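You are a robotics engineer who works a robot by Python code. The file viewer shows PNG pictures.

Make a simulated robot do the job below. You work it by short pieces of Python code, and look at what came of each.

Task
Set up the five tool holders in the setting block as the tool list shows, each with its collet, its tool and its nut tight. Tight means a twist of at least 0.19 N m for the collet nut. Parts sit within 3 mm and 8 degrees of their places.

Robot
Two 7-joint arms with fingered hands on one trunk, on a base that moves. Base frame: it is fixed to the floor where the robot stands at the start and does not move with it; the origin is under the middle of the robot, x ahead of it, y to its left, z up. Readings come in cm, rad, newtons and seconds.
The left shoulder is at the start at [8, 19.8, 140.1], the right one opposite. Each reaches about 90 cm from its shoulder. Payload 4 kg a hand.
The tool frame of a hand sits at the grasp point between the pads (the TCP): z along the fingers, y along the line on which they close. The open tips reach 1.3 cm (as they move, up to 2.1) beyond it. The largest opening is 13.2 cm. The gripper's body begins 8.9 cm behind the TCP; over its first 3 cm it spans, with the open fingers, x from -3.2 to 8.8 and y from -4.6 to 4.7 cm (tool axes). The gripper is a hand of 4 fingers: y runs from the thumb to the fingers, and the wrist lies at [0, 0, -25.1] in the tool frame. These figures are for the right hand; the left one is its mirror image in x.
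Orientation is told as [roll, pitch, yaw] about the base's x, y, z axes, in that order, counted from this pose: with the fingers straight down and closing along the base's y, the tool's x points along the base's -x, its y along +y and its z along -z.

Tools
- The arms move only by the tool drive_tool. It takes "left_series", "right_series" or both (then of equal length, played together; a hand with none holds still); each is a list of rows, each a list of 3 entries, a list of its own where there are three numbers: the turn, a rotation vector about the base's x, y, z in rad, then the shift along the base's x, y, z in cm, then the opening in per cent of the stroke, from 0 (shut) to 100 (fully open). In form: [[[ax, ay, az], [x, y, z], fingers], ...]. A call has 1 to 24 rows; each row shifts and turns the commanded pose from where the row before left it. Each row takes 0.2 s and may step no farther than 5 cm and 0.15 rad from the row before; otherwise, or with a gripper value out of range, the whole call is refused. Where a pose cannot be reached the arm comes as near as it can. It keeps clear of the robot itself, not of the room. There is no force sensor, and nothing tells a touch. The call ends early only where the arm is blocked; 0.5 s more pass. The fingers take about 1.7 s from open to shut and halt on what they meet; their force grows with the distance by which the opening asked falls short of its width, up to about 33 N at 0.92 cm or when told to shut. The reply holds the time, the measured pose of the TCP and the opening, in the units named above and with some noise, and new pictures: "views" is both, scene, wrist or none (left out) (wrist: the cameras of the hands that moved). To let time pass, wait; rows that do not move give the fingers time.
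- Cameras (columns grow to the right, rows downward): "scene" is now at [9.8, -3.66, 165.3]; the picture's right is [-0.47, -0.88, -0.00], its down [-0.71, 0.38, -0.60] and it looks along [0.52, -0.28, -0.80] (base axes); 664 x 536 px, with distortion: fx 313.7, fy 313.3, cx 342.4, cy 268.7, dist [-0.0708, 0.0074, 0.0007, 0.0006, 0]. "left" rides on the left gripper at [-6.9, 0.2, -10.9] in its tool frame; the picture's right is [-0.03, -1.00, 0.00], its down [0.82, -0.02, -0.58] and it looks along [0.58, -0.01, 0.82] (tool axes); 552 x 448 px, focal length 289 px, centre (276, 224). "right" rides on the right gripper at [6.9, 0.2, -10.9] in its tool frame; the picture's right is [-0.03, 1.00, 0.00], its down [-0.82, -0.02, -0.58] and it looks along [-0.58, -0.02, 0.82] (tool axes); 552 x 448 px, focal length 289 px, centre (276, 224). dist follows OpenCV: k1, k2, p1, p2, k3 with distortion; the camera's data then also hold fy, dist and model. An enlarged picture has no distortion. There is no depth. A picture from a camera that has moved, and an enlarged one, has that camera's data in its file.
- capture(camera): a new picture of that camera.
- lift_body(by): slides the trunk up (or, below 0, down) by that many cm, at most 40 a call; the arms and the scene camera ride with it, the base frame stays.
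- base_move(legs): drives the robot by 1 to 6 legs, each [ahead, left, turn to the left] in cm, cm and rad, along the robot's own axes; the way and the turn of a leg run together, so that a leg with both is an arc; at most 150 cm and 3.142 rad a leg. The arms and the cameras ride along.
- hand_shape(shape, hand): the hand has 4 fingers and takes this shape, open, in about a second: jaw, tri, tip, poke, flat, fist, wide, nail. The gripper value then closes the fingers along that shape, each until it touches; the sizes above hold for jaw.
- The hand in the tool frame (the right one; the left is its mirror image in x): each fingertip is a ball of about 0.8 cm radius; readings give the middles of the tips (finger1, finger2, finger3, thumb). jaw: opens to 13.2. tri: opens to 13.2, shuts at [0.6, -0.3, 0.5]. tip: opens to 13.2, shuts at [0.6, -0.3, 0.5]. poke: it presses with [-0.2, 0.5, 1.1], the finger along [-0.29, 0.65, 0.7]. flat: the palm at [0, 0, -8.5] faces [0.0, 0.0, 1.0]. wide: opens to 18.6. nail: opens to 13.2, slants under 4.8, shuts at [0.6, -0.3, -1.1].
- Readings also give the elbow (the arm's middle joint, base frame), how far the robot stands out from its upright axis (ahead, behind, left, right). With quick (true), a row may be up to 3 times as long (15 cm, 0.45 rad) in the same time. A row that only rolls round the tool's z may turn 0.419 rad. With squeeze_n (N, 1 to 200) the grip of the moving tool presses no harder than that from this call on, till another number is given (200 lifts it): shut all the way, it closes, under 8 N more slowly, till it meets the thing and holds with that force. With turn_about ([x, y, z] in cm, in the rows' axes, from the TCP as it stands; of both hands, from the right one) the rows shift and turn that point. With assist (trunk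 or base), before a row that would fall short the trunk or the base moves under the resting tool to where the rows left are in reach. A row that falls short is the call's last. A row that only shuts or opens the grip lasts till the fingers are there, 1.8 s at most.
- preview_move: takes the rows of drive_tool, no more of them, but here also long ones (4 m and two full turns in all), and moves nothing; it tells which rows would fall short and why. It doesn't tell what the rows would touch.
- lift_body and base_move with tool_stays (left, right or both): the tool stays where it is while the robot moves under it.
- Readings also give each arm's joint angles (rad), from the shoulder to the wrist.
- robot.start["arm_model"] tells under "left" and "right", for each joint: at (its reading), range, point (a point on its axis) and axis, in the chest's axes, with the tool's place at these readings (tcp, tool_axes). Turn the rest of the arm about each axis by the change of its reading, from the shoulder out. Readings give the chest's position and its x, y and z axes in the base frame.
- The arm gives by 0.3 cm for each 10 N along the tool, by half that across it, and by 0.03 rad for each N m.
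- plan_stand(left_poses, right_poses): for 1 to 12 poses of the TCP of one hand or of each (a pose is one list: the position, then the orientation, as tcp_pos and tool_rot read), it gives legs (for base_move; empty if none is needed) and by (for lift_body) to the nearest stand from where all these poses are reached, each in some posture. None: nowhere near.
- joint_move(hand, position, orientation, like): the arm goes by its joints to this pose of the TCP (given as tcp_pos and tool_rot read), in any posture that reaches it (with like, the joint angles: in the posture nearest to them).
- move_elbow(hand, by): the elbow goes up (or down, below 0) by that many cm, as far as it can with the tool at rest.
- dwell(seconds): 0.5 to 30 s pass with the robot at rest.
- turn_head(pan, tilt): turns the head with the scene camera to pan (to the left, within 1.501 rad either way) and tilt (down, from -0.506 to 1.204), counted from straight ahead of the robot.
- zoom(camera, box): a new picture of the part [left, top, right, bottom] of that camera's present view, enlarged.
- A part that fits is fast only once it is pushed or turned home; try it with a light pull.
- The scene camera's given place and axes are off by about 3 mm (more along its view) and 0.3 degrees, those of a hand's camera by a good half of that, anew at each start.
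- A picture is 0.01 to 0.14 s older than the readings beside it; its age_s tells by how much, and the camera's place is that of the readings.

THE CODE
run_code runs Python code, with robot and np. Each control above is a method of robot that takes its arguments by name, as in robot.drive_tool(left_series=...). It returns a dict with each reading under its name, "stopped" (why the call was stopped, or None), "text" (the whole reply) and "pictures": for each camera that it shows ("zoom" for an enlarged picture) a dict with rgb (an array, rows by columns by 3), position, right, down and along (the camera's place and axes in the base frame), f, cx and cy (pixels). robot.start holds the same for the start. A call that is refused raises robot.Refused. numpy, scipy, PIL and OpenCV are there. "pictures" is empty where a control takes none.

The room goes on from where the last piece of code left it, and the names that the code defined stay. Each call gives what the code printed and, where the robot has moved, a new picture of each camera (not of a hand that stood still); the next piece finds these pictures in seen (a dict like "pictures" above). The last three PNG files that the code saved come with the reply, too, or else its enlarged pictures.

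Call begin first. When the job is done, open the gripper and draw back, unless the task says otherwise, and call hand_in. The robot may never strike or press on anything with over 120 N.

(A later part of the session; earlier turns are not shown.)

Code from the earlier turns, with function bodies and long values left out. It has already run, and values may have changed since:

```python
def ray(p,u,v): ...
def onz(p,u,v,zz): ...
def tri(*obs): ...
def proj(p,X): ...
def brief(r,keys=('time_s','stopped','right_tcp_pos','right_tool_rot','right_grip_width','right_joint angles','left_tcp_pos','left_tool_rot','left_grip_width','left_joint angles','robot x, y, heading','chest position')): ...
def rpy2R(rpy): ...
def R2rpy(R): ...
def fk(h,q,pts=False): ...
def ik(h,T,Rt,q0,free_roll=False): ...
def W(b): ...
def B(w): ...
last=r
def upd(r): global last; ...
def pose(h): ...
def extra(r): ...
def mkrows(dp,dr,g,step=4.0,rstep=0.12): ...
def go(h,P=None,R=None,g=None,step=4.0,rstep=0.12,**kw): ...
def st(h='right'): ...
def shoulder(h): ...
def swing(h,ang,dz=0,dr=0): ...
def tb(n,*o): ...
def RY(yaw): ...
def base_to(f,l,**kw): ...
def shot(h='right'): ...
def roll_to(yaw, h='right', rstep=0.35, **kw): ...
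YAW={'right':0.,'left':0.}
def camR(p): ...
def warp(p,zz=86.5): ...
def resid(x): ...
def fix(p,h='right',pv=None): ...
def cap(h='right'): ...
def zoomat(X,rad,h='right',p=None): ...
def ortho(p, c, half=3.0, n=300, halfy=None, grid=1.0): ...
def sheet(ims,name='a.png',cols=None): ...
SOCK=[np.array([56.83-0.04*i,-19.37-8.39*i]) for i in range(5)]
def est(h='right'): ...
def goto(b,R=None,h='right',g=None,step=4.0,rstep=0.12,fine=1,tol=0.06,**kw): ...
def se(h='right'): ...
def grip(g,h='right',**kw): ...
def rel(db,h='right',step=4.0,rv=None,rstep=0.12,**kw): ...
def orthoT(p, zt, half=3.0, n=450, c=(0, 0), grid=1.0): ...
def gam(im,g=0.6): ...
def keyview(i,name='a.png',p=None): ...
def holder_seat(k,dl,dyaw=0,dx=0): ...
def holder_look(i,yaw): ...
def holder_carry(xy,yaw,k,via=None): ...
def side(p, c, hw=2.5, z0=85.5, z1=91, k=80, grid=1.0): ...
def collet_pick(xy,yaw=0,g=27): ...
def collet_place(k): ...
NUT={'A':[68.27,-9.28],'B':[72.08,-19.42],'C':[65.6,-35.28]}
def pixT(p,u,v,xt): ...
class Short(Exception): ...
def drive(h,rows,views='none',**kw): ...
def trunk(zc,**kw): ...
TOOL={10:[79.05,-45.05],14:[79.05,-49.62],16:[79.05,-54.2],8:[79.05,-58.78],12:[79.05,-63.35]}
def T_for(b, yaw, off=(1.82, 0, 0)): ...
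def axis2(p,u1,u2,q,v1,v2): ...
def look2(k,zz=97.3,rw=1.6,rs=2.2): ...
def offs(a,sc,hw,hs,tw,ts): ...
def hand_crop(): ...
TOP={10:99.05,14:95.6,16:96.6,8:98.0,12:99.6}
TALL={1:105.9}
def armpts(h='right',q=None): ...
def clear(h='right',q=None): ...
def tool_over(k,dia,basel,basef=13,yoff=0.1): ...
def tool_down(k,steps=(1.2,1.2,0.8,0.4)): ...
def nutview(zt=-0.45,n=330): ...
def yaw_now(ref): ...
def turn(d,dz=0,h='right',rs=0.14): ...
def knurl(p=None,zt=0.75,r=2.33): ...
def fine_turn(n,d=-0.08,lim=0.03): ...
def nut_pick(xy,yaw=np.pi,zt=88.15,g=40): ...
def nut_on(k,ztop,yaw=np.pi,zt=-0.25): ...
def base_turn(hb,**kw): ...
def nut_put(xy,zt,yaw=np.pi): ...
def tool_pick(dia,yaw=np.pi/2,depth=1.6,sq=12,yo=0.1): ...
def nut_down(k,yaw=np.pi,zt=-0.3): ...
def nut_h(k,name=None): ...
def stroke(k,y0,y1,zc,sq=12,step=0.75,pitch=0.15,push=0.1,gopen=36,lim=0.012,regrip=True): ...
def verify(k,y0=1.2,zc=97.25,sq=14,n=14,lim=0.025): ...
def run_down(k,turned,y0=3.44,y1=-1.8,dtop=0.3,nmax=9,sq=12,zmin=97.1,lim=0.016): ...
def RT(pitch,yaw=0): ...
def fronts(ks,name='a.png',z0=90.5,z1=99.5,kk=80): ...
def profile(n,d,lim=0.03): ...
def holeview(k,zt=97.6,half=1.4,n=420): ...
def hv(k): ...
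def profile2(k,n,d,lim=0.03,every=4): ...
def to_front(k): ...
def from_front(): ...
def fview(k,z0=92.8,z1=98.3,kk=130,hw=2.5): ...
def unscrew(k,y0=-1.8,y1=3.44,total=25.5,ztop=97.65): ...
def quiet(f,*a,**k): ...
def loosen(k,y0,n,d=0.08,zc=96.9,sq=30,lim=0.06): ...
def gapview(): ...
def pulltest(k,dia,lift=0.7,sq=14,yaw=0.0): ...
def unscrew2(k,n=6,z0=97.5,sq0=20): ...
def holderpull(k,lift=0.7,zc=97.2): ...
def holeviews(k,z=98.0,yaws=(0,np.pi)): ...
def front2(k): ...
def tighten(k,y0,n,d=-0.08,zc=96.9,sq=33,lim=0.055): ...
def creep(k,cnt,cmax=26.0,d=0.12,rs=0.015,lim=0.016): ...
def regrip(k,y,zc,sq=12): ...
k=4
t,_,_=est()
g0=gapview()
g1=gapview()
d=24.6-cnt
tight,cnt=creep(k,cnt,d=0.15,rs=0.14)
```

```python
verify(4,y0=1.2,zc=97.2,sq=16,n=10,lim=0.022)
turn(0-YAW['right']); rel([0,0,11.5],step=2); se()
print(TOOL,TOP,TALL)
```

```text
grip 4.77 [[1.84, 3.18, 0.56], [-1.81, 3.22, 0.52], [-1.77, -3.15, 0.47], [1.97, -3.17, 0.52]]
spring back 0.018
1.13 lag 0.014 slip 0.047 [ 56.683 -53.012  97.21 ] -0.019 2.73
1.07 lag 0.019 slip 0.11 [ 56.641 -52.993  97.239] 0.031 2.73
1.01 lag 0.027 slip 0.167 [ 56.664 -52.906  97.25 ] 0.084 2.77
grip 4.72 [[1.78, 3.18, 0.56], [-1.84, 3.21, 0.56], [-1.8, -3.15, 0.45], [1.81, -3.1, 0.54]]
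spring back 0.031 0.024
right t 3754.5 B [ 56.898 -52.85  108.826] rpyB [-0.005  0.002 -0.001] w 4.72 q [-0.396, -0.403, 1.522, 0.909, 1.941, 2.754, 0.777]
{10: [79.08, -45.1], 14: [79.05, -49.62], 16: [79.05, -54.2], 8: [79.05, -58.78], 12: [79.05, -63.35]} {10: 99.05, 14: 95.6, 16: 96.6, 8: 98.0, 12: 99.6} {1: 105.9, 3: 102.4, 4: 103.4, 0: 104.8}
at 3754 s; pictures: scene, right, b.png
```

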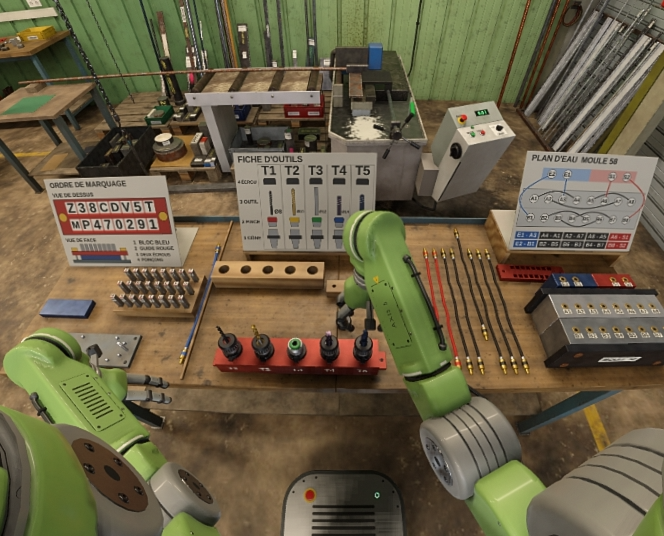

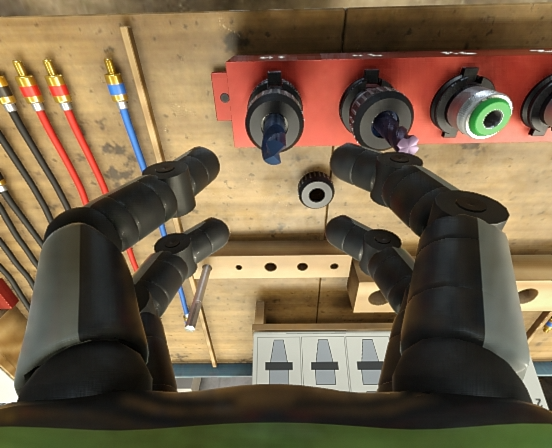

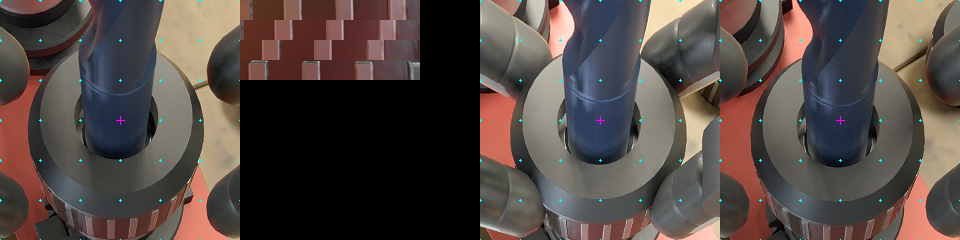

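```python
goto([66,-58,108],RY(0),fine=0); turn(np.pi/2-YAW['right'])
goto([76,-61,105],RY(np.pi/2),fine=0); se()
tool_pick(12)
```

```text
right t 3759.5 B [ 76.101 -60.902 104.918] rpyB [0.012 0.001 1.57 ] w 4.75 q [-0.122, 0.476, 0.958, 0.269, 2.412, 2.122, -0.599]
right t 3761.9 B [ 79.344 -61.585 102.991] rpyB [-0.004  0.005  1.573] w 2.86 q [-0.105, 0.682, 0.691, 0.26, 2.478, 1.993, -0.546]
({2: 42.8, 4: 33.1, 5: 28.2, 1: 50.5}, array([ 48.5, -64.9, 129.9]))
right t 3763.4 B [ 79.096 -61.452  98.484] rpyB [ 0.001 -0.003  1.573] w 2.86 q [-0.105, 0.703, 0.552, 0.291, 2.546, 1.874, -0.485]
grip 0.41 [[1.86, 1.57, 0.38], [-1.77, 0.83, 0.59], [-1.86, -0.57, 0.6], [1.81, -1.15, 0.47]]
right t 3766.5 B [ 79.14  -61.283 100.033] rpyB [-0.006  0.001  1.572] w 0.07 q [-0.108, 0.677, 0.614, 0.295, 2.517, 1.923, -0.506]
[[1.76, 0.65, 0.2], [-1.78, 0.57, 0.5], [-1.76, -0.38, 0.55], [1.82, -0.51, 0.35]]
at 3767 s; pictures: scene, right, a.png
```

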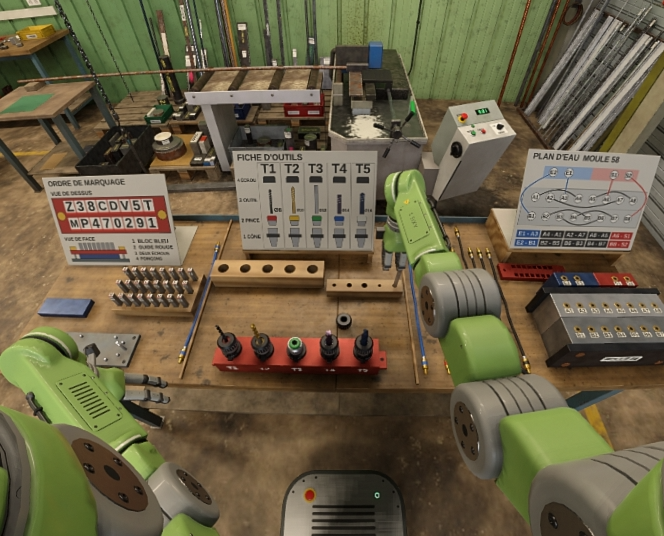

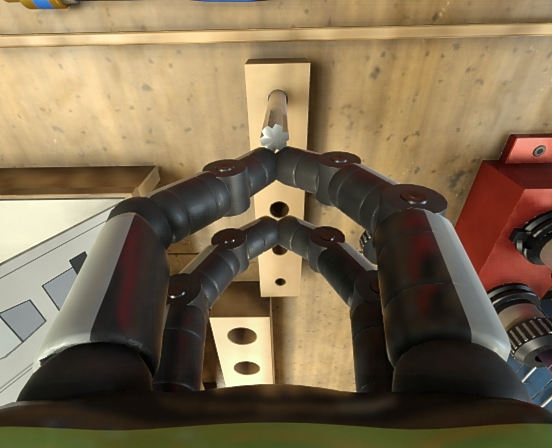

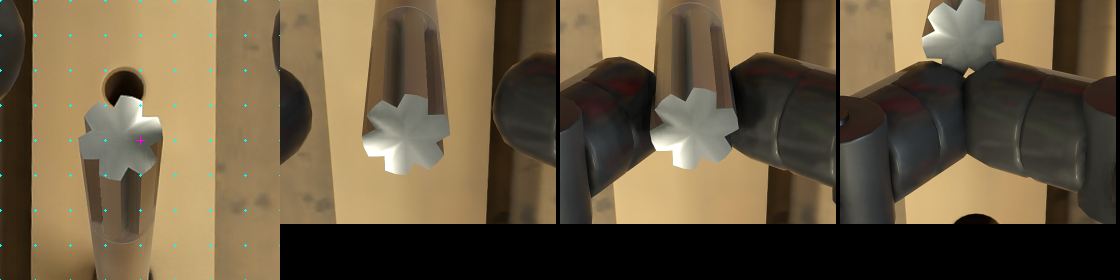

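```python
rel([0,0,2.5],step=1); grip(22)
base_to(13.6,-47)
goto(T_for([*TOOL[12],TOP[12]+2.0],np.pi/2,(1.82,0.1,0)),RY(np.pi/2),step=2); p=se()
a=zoomat(W([*TOOL[12],TOP[12]-1]),3,p=p); a=orthoT(a,p['T'][2]-TOP[12],2,400,c=(1.82,0.1),grid=.5)
sheet([a])
```

```text
grip 2.84 [[1.81, 2.19, 0.56], [-1.84, 2.18, 0.54], [-1.76, -2.17, 0.49], [1.76, -2.18, 0.49]]
base [ 13.371 -47.14    0.   ] 0.01200000000000001 142.63
right t 3772.1 B [ 79.176 -61.562 101.586] rpyB [0.008 0.005 1.573] w 2.85 q [-0.086, 0.606, 0.733, 0.297, 2.471, 2.011, -0.574]
at 3772 s; pictures: scene, right, left, a.png
```

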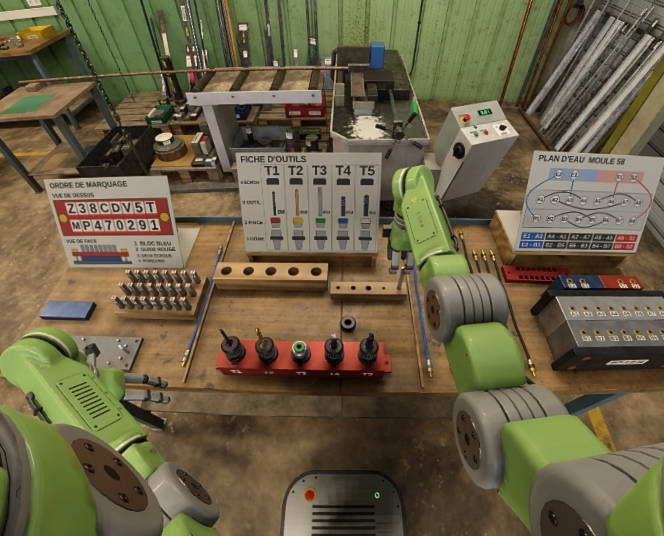

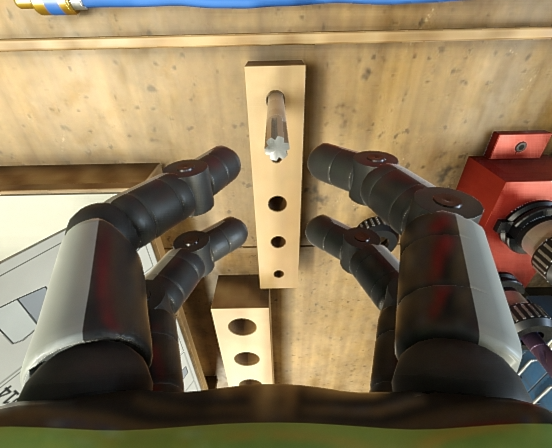

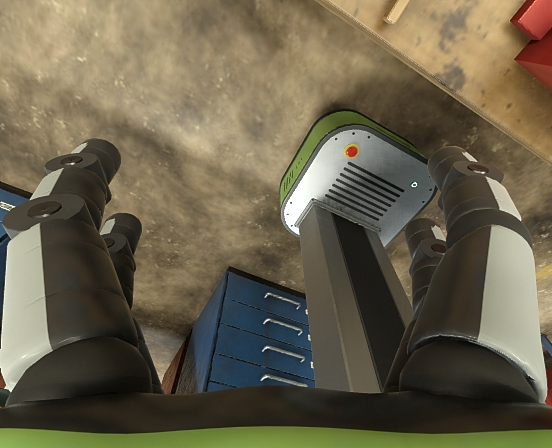

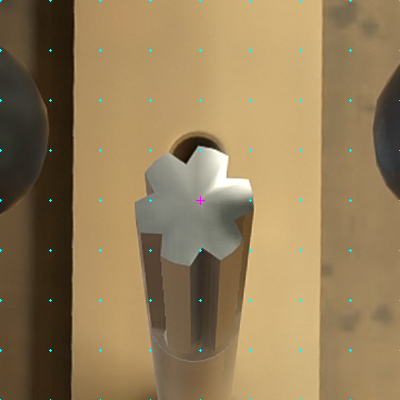

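```python
TOOL[12]=[79.13,-63.43]
G=T_for([*TOOL[12],98.1],np.pi/2,(1.80,0.1,0))
goto(G,RY(np.pi/2),step=1.2); p=se(); ims=[hand_crop()]
grip(0,squeeze_n=16); upd(robot.dwell(seconds=0.5)); ims.append(hand_crop()); p=se()
for i in range(2):
    rel([0,0,0.4],step=0.2); t,_,_=est(); print(B(t),last['right_fingertips']); ims.append(hand_crop())
sheet(ims)
```

```text
right t 3773.5 B [ 79.419 -61.712  97.985] rpyB [-0.001 -0.002  1.574] w 2.85 q [-0.08, 0.623, 0.62, 0.325, 2.534, 1.899, -0.522]
grip 0.33 [[1.74, 1.34, 0.66], [-1.72, 0.72, 0.61], [-1.85, -0.67, 0.59], [1.78, -1.18, 0.62]]
right t 3775.3 B [ 79.396 -61.718  97.956] rpyB [-0.001 -0.002  1.574] w 0.31 q [-0.08, 0.62, 0.62, 0.326, 2.536, 1.899, -0.522]
[ 79.387 -61.681  98.375] [[1.84, 1.14, 0.55], [-1.76, 0.49, 0.42], [-1.85, -0.53, 0.41], [1.75, -0.97, 0.5]]
[ 79.296 -61.742  98.73 ] [[1.84, 1.14, 0.55], [-1.76, 0.49, 0.42], [-1.85, -0.53, 0.41], [1.75, -0.97, 0.5]]
at 3777 s; pictures: scene, right, a.png
```

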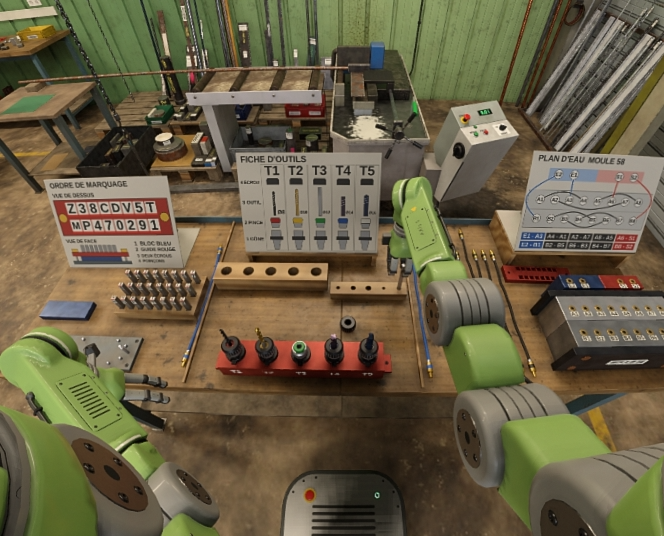

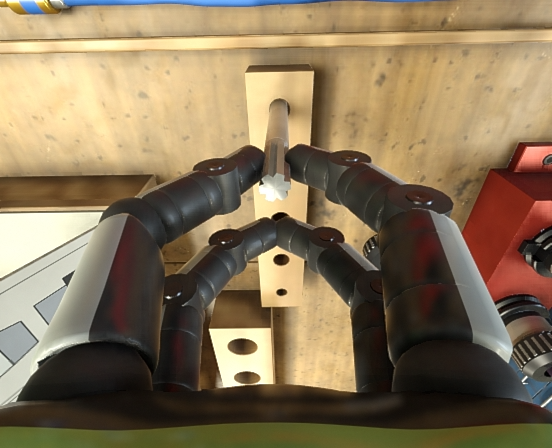

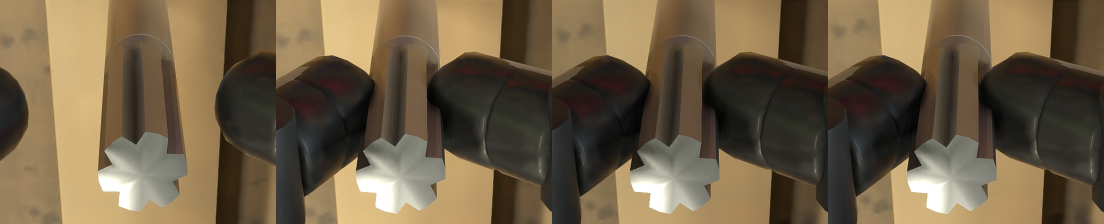

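```python
rel([0,0,1.0],step=0.3); c1=hand_crop(); rel([0,0,1.0],step=0.3); c2=hand_crop(); se(); sheet([c1,c2],'b.png')
```

```text
right t 3779.2 B [ 79.233 -61.747 100.81 ] rpyB [-0.001 -0.002  1.573] w 0.31 q [-0.08, 0.602, 0.705, 0.319, 2.491, 1.986, -0.567]
at 3779 s; pictures: scene, right, b.png
```

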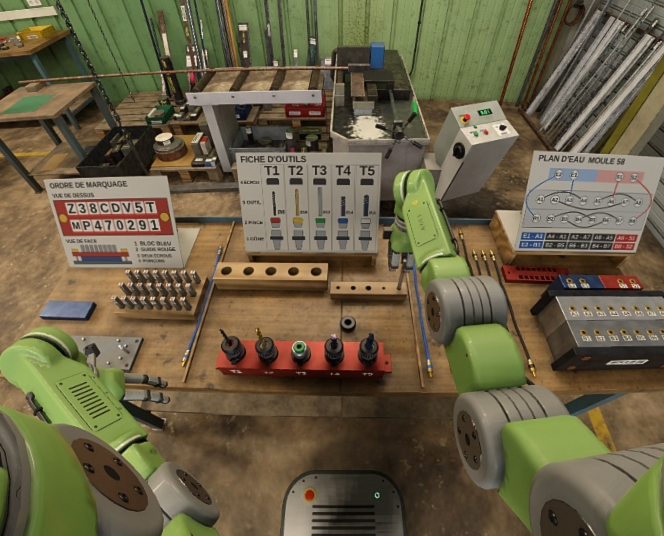

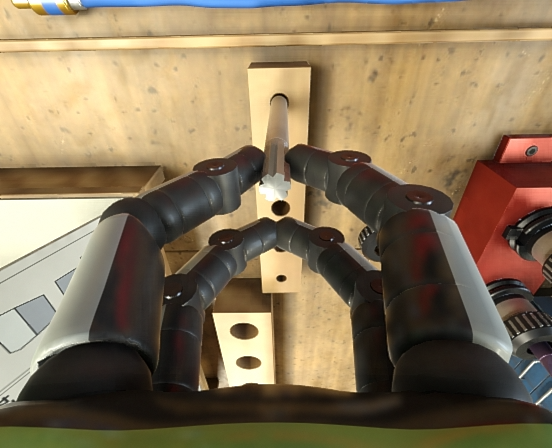

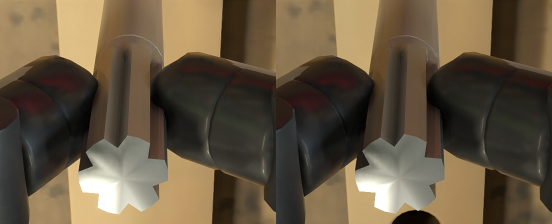

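```python
TOP[12]=99.06
a,sc=tool_over(2,12,-33,basef=11,yoff=0.0)
```

```text
base [ 11.241 -32.848   0.   ] 0.009000000000000008 142.41
right t 3789.7 B [ 56.543 -34.347 109.505] rpyB [0.003 0.002 1.571] w 0.32 q [-0.45, -0.321, 1.625, 0.689, 2.032, 2.655, -0.649]
({2: 29.1, 4: 31.1, 5: 32.3, 1: 33.5}, array([ 30.3, -47.3, 125.6]))
at 3790 s; pictures: scene, right, left, a.png
```

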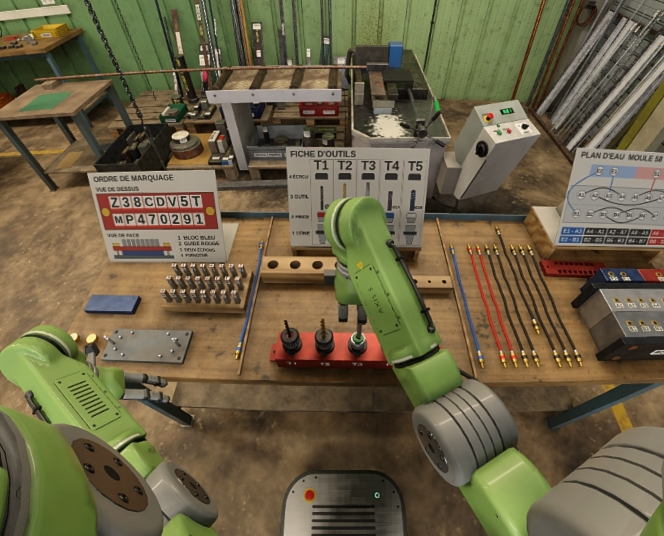

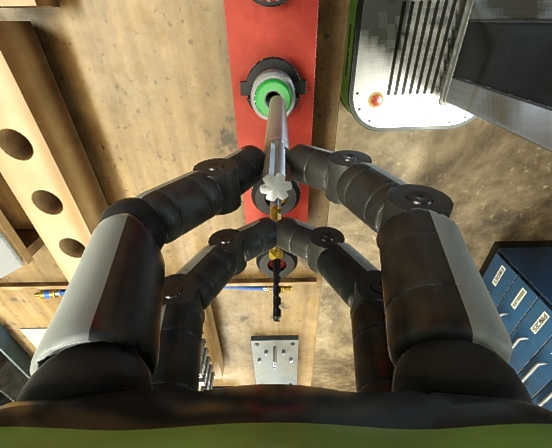

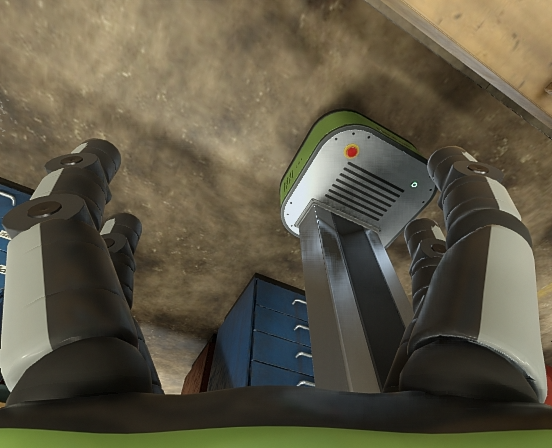

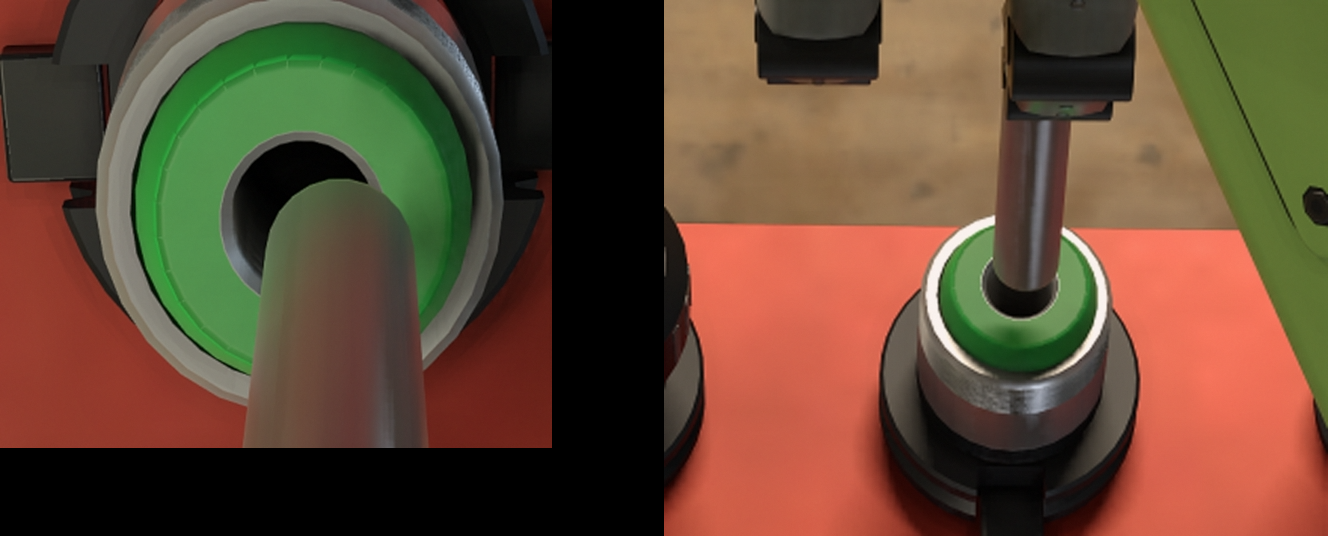

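```python
d=offs(a,sc,(306,217),(356.5,287),(341,250),(362.5,266))
rel([-d[0],-d[1],-(d[2]-0.5)],step=0.3); se(); a,sc=look2(2,rw=1.9)
```

```text
hole [ 56.508 -36.398  97.31 ] [0.14 0.14] tool-hole [-0.284 -0.047  1.436] [0.137 0.137]
right t 3790.8 B [ 56.851 -34.295 108.712] rpyB [-0.005  0.002  1.57 ] w 0.32 q [-0.452, -0.304, 1.569, 0.74, 2.018, 2.665, -0.658]
at 3791 s; pictures: scene, right, a.png
```

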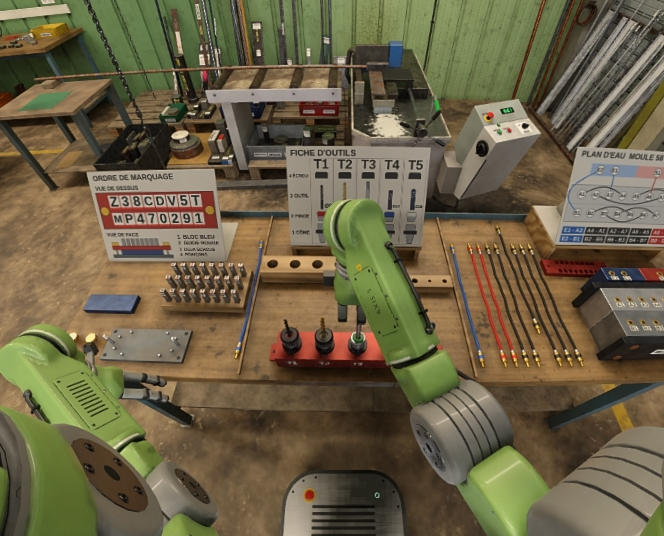

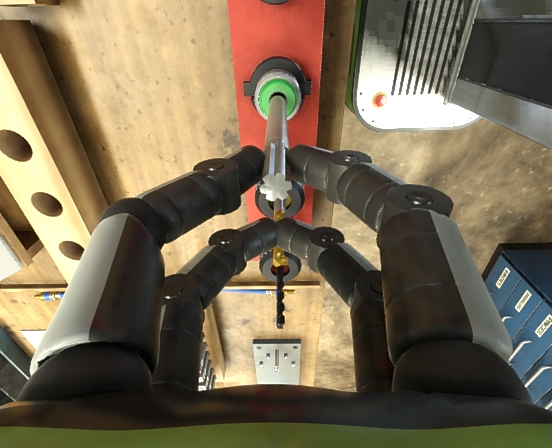

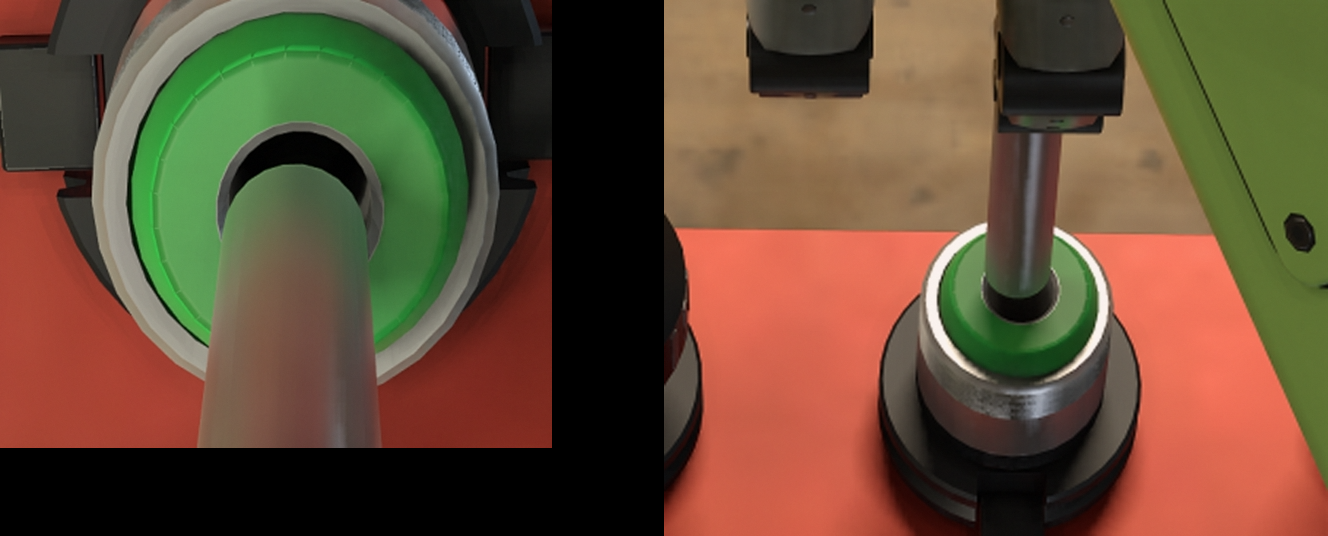

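```python
d=offs(a,sc,(300.5,207),(357,292),(295,235),(354,272))
rel([-d[0],-d[1],-(d[2]-0.3)],step=0.3); se(); a,sc=look2(2,rw=1.9)
```

```text
hole [ 56.572 -36.418  97.158] [0.134 0.134] tool-hole [0.051 0.074 0.702] [0.125 0.125]
right t 3791.4 B [ 56.767 -34.334 108.355] rpyB [-0.004  0.002  1.571] w 0.32 q [-0.45, -0.311, 1.559, 0.754, 2.026, 2.658, -0.653]
at 3791 s; pictures: scene, right, a.png
```

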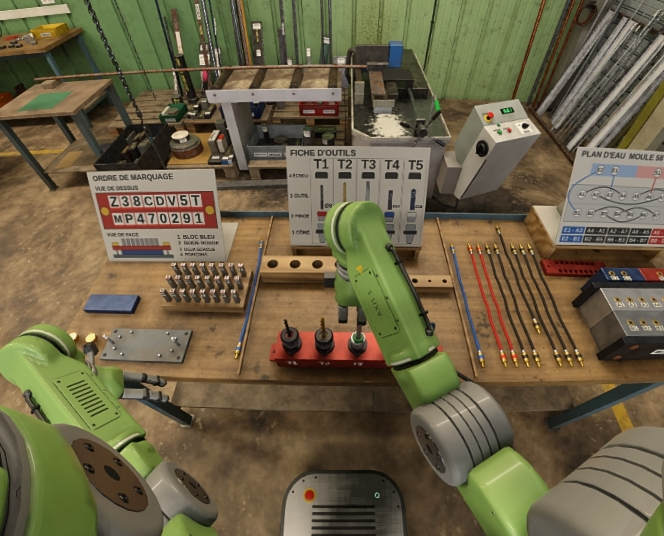

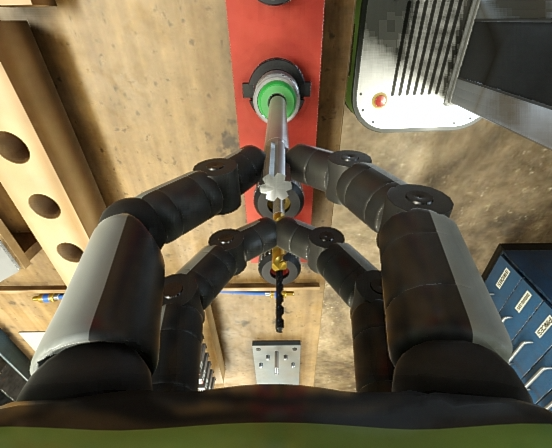

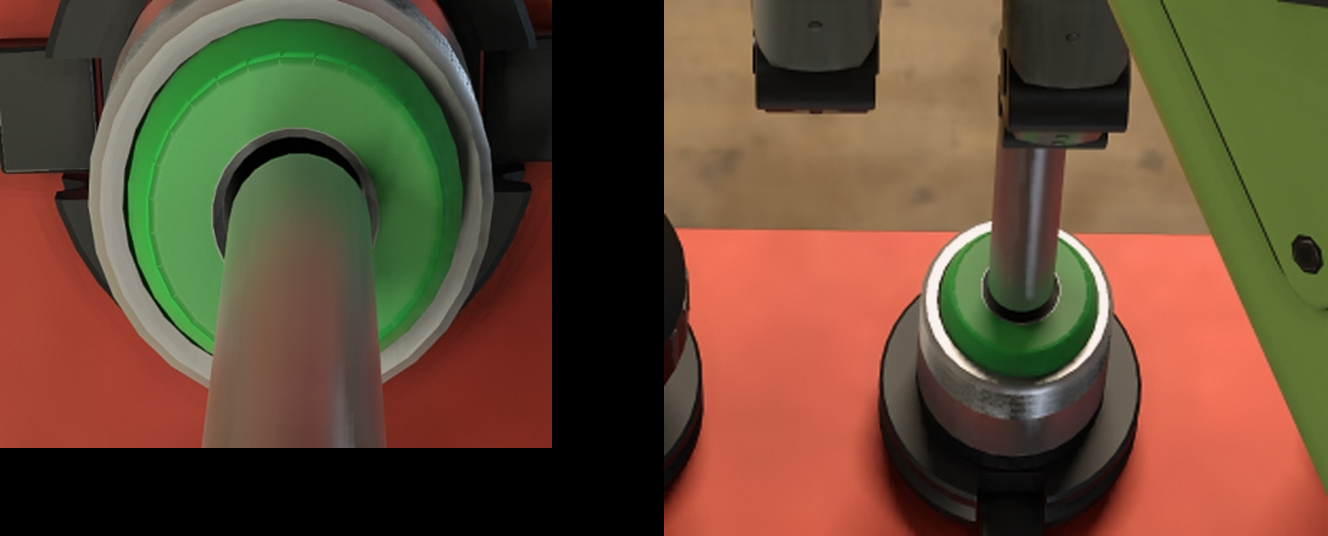

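```python
tool_down(2,steps=(0.7,1.0,1.0,0.7,0.3,0.3))
```

```text
0.7 [ 56.774 -34.375 107.828] lag 0.17
1.7 [ 56.816 -34.439 106.729] lag 0.07
2.7 [ 56.783 -34.323 105.768] lag 0.11
3.4 [ 56.782 -34.288 105.023] lag 0.07
3.7 [ 56.81  -34.36  104.729] lag 0.07
4.0 [ 56.751 -34.349 104.712] lag 0.36
at 3796 s; pictures: scene, right, b.png, a.png
```

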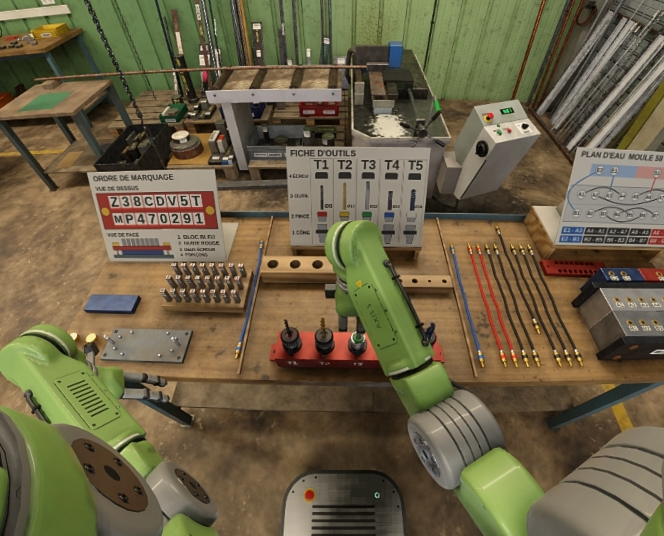

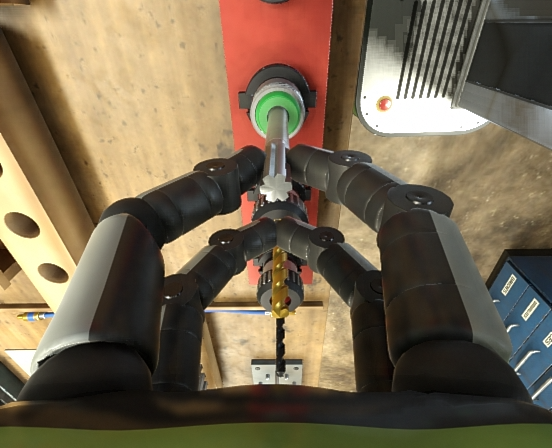

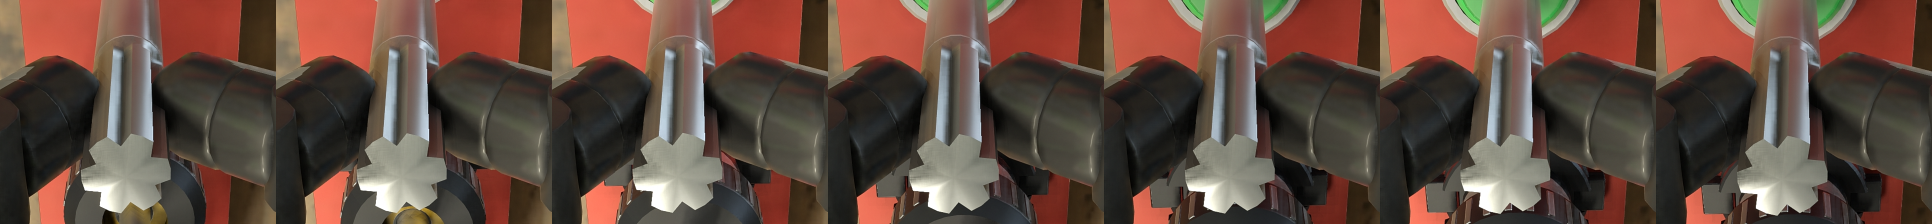

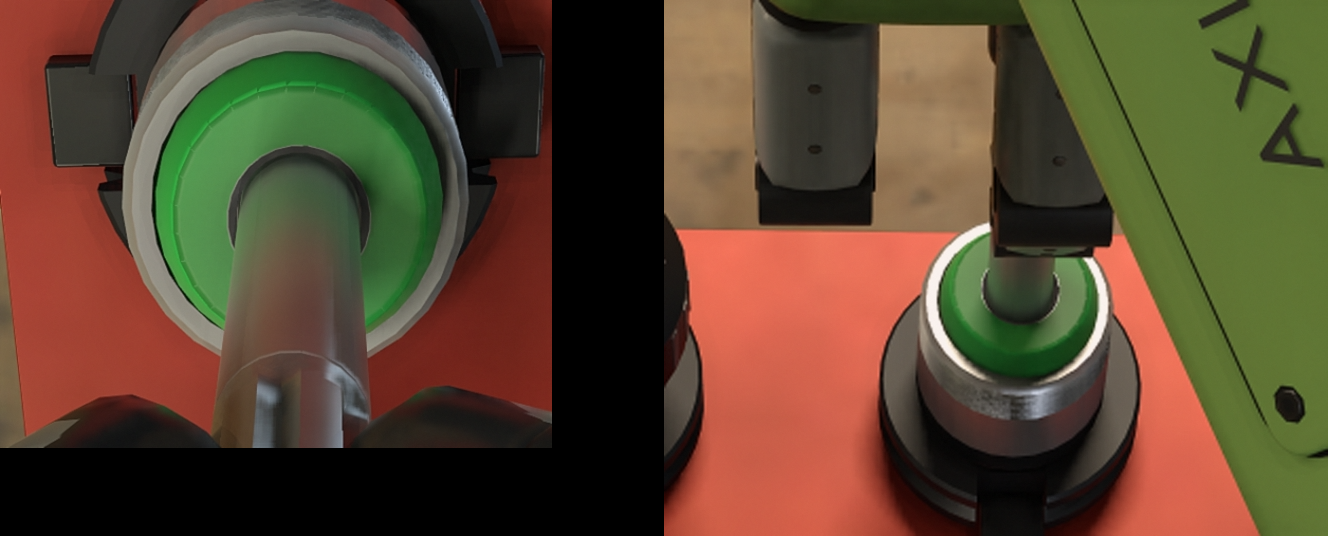

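```python
rel([0,0,-0.2],step=0.1); t,_,_=est(); print(B(t))
rel([0,0,0.5],step=0.15); grip(22); rel([0,0,5],step=1.5); TALL[2]=106.4; se()
goto([68,-40,109.5],RY(np.pi/2),fine=0); 
base_to(13,-40)
goto([*NUT['F'],104],RY(np.pi/2),fine=0); turn(np.pi-YAW['right']); print(clear())
ims=nut_pick(NUT['F'],yaw=np.pi,zt=88.1); sheet(ims)
```

```text
[ 56.74  -34.327 104.692]
grip 3.03 [[1.82, 2.21, 0.5], [-1.78, 2.28, 0.53], [-1.81, -2.21, 0.51], [1.78, -2.18, 0.55]]
right t 3800.7 B [ 56.71  -34.286 109.785] rpyB [-0.007  0.002  1.573] w 3.05 q [-0.454, -0.305, 1.562, 0.764, 1.983, 2.705, -0.693]
base [ 12.905 -40.291   0.   ] 0.01200000000000001 142.69
({2: 31.6, 4: 26.3, 5: 24.6, 1: 38.5, 3: 26.0}, array([ 38. , -55.2, 125.8]))
({2: 27.8, 4: 20.8, 5: 18.9, 1: 35.3, 3: 21.4}, array([ 37.9, -55.5, 122.5]))
right t 3810.4 B [ 68.078 -48.112  91.504] rpyB [-0.003  0.003  3.139] w 5.34 q [-0.234, 0.065, 0.974, 0.525, 2.534, 1.895, -1.936]
({2: 25.1, 4: 16.6, 5: 14.9, 1: 32.9, 3: 18.1}, array([ 38.2, -55.4, 120.6]))
right t 3811.8 B [ 67.988 -48.139  87.998] rpyB [ 0.003 -0.004 -3.135] w 5.34 q [-0.234, 0.115, 0.86, 0.506, 2.583, 1.791, -1.894]
({2: 23.9, 4: 14.1, 5: 12.3, 1: 31.8, 3: 16.5}, array([ 38.6, -55.3, 119.6]))
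right t 3815.0 B [ 68.021 -48.113  90.493] rpyB [ 0.002 -0.002 -3.134] w 3.1 q [-0.236, 0.08, 0.939, 0.524, 2.545, 1.871, -1.93]
[[1.85, 2.12, 0.43], [-1.79, 1.99, 0.47], [-1.83, -2.04, 0.41], [1.91, -2.23, 0.39]]
at 3815 s; pictures: scene, right, left, a.png
```

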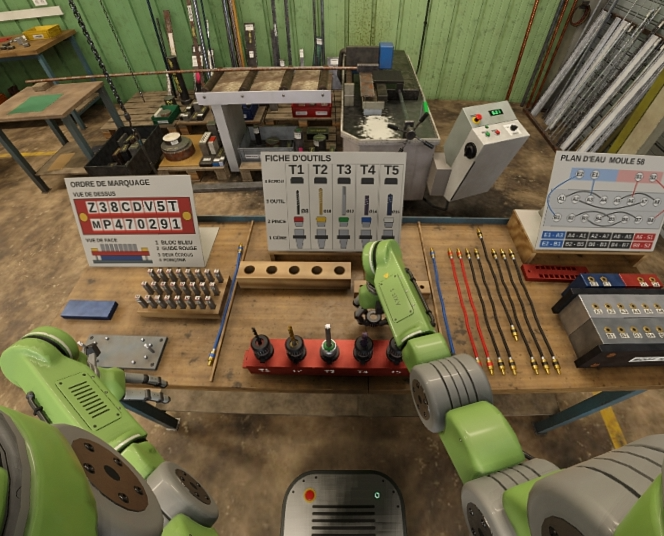

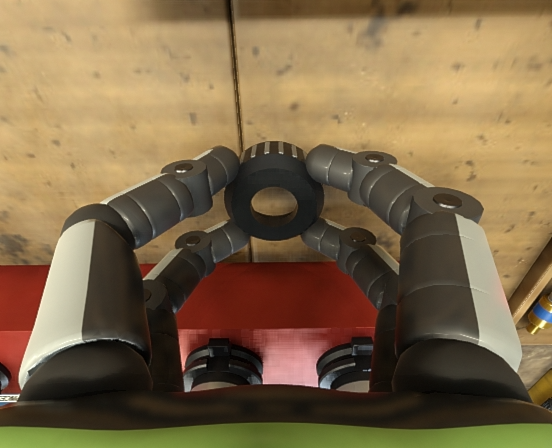

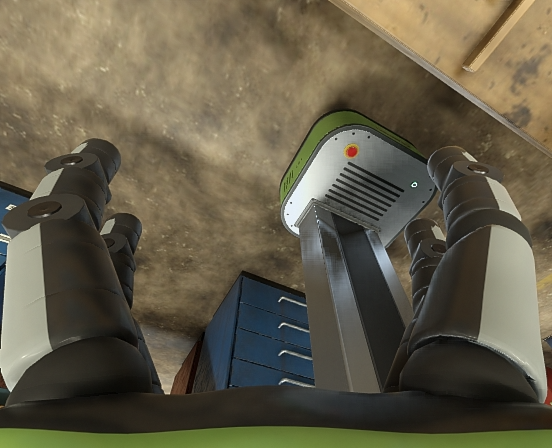

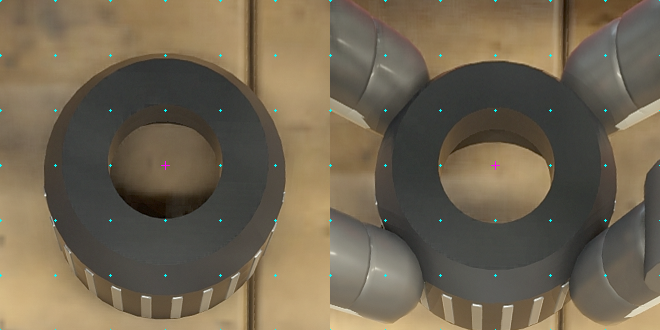

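```python
goto([*NUT['F'],109.6],RY(np.pi),fine=0,step=3)
base_to(11.3,-32)
goto([64,SOCK[2][1],109.6],RY(np.pi),fine=0,step=3)
goto([*SOCK[2],109.3],RY(np.pi),step=2); p=se(); print(clear())
q=zoomat(p['T']+[0,0,-1.5],4,p=p); s_=zoomat(W([*SOCK[2],106]),4,'scene')
sheet([gam(orthoT(q,-0.25,3,330),.7),gam(orthoT(q,p['T'][2]-106.4,3,330),.7),s_['rgb']])
```

```text
base [ 11.389 -31.797   0.   ] 0.006000000000000005 143.33
right t 3823.1 B [ 56.993 -36.204 109.03 ] rpyB [-0.005 -0.004  3.139] w 2.98 q [-0.38, -0.382, 1.602, 0.785, 2.016, 2.681, -2.309]
({2: 29.1, 4: 30.3, 5: 31.4, 1: 33.9, 3: 26.5}, array([ 29.8, -47.3, 124.8]))
at 3823 s; pictures: scene, right, left, a.png
```

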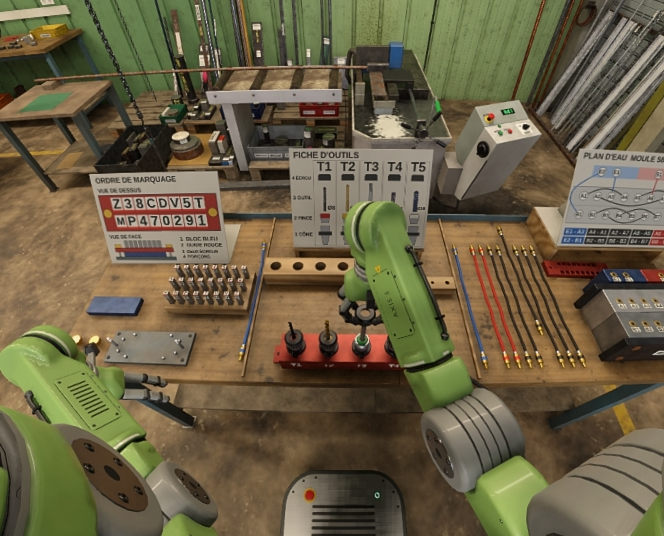

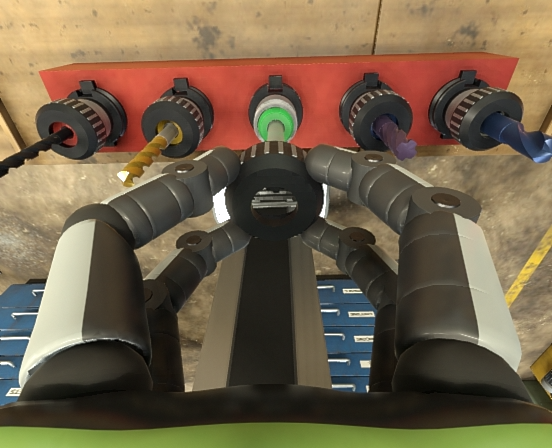

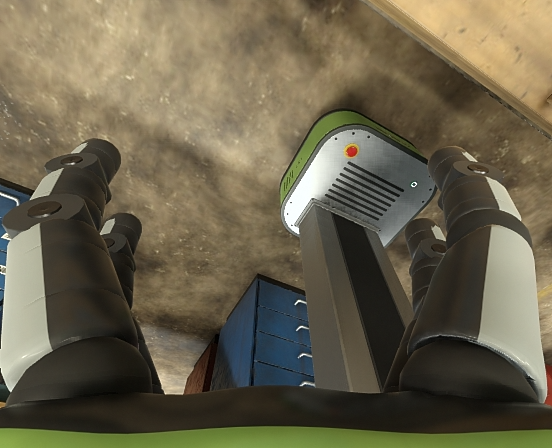

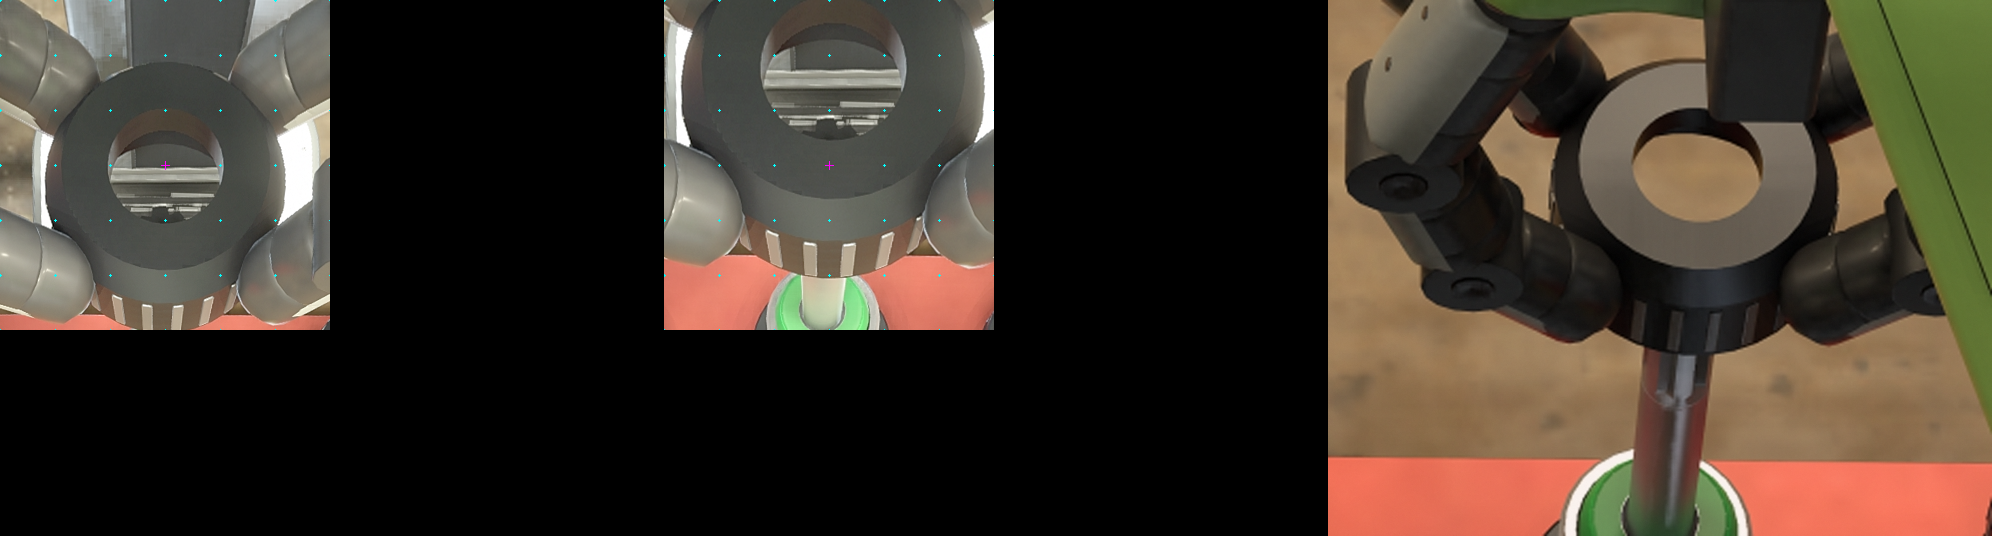

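```python
goto([*SOCK[2],108.0],RY(np.pi),step=1); se()
goto([*SOCK[2],107.2],RY(np.pi),step=0.5); se(); a=nutview(-0.25,300)
goto([*SOCK[2],105.5],RY(np.pi),step=0.6,fine=0); se(); b=nutview(-0.25,300)
sheet([a,b])
```

```text
right t 3824.7 B [ 56.573 -36.279 107.877] rpyB [-0.002  0.002  3.138] w 2.98 q [-0.386, -0.398, 1.559, 0.838, 2.039, 2.649, -2.279]
right t 3826.3 B [ 56.705 -36.114 107.14 ] rpyB [-0.001 -0.001  3.139] w 2.98 q [-0.387, -0.389, 1.529, 0.85, 2.054, 2.63, -2.26]
right t 3827.5 B [ 56.831 -36.079 105.547] rpyB [-0.    -0.001  3.139] w 2.98 q [-0.387, -0.38, 1.461, 0.888, 2.093, 2.583, -2.224]
at 3828 s; pictures: scene, right, a.png
```

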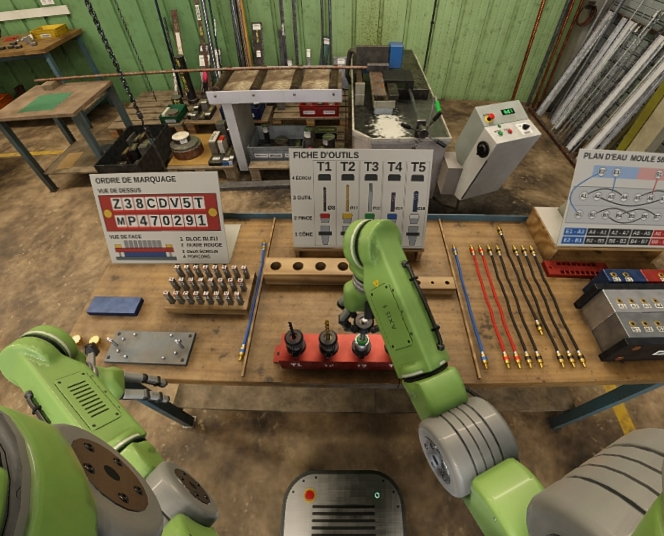

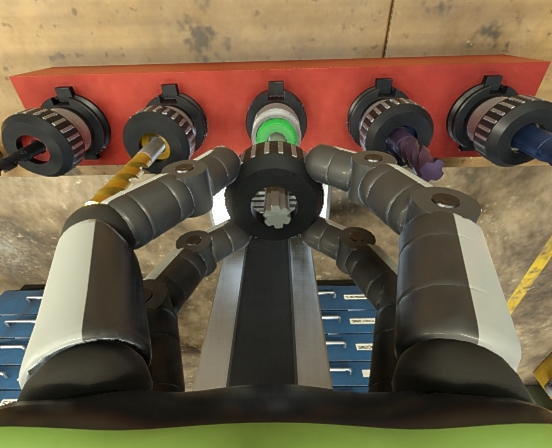

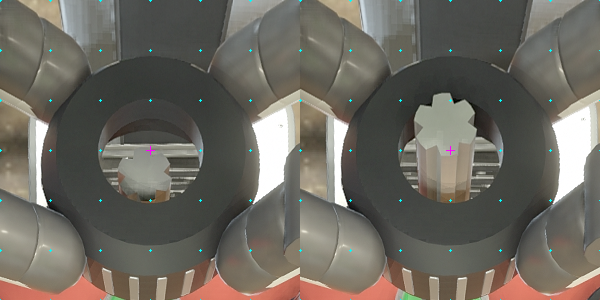

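```python
ims,z=nut_down(2,yaw=np.pi,zt=-0.25)
sheet(ims,'b.png')
tight,z,im=stroke(2,None,-1.8,97.9,regrip=False,lim=0.02)
turned=np.pi-YAW['right']; print(turned)
```

```text
right t 3830.1 B [ 56.658 -35.984  98.994] rpyB [ 0.002 -0.003 -3.135] w 2.98 q [-0.391, -0.335, 1.211, 1.004, 2.227, 2.405, -2.093]
0.25 [ 56.744 -36.064  98.27 ] lag -0.03
0.5 [ 56.696 -36.1    98.037] lag -0.01
0.75 [ 56.775 -36.078  98.004] lag 0.2
1.0 [ 56.776 -36.083  97.991] lag 0.44
[(2.4, -0.003, -0.005, 97.89), (1.65, 0.0, -0.003, 97.9), (0.9, 0.002, 0.002, 97.98), (0.15, 0.003, 0.001, 97.95), (-0.6, 0.001, 0.02, 97.84), (-1.35, 0.0, 0.023, 97.81), (-1.8, 0.001, 0.016, 97.82)] 2.97
4.941592653589793
at 3846 s; pictures: scene, right, b.png
```

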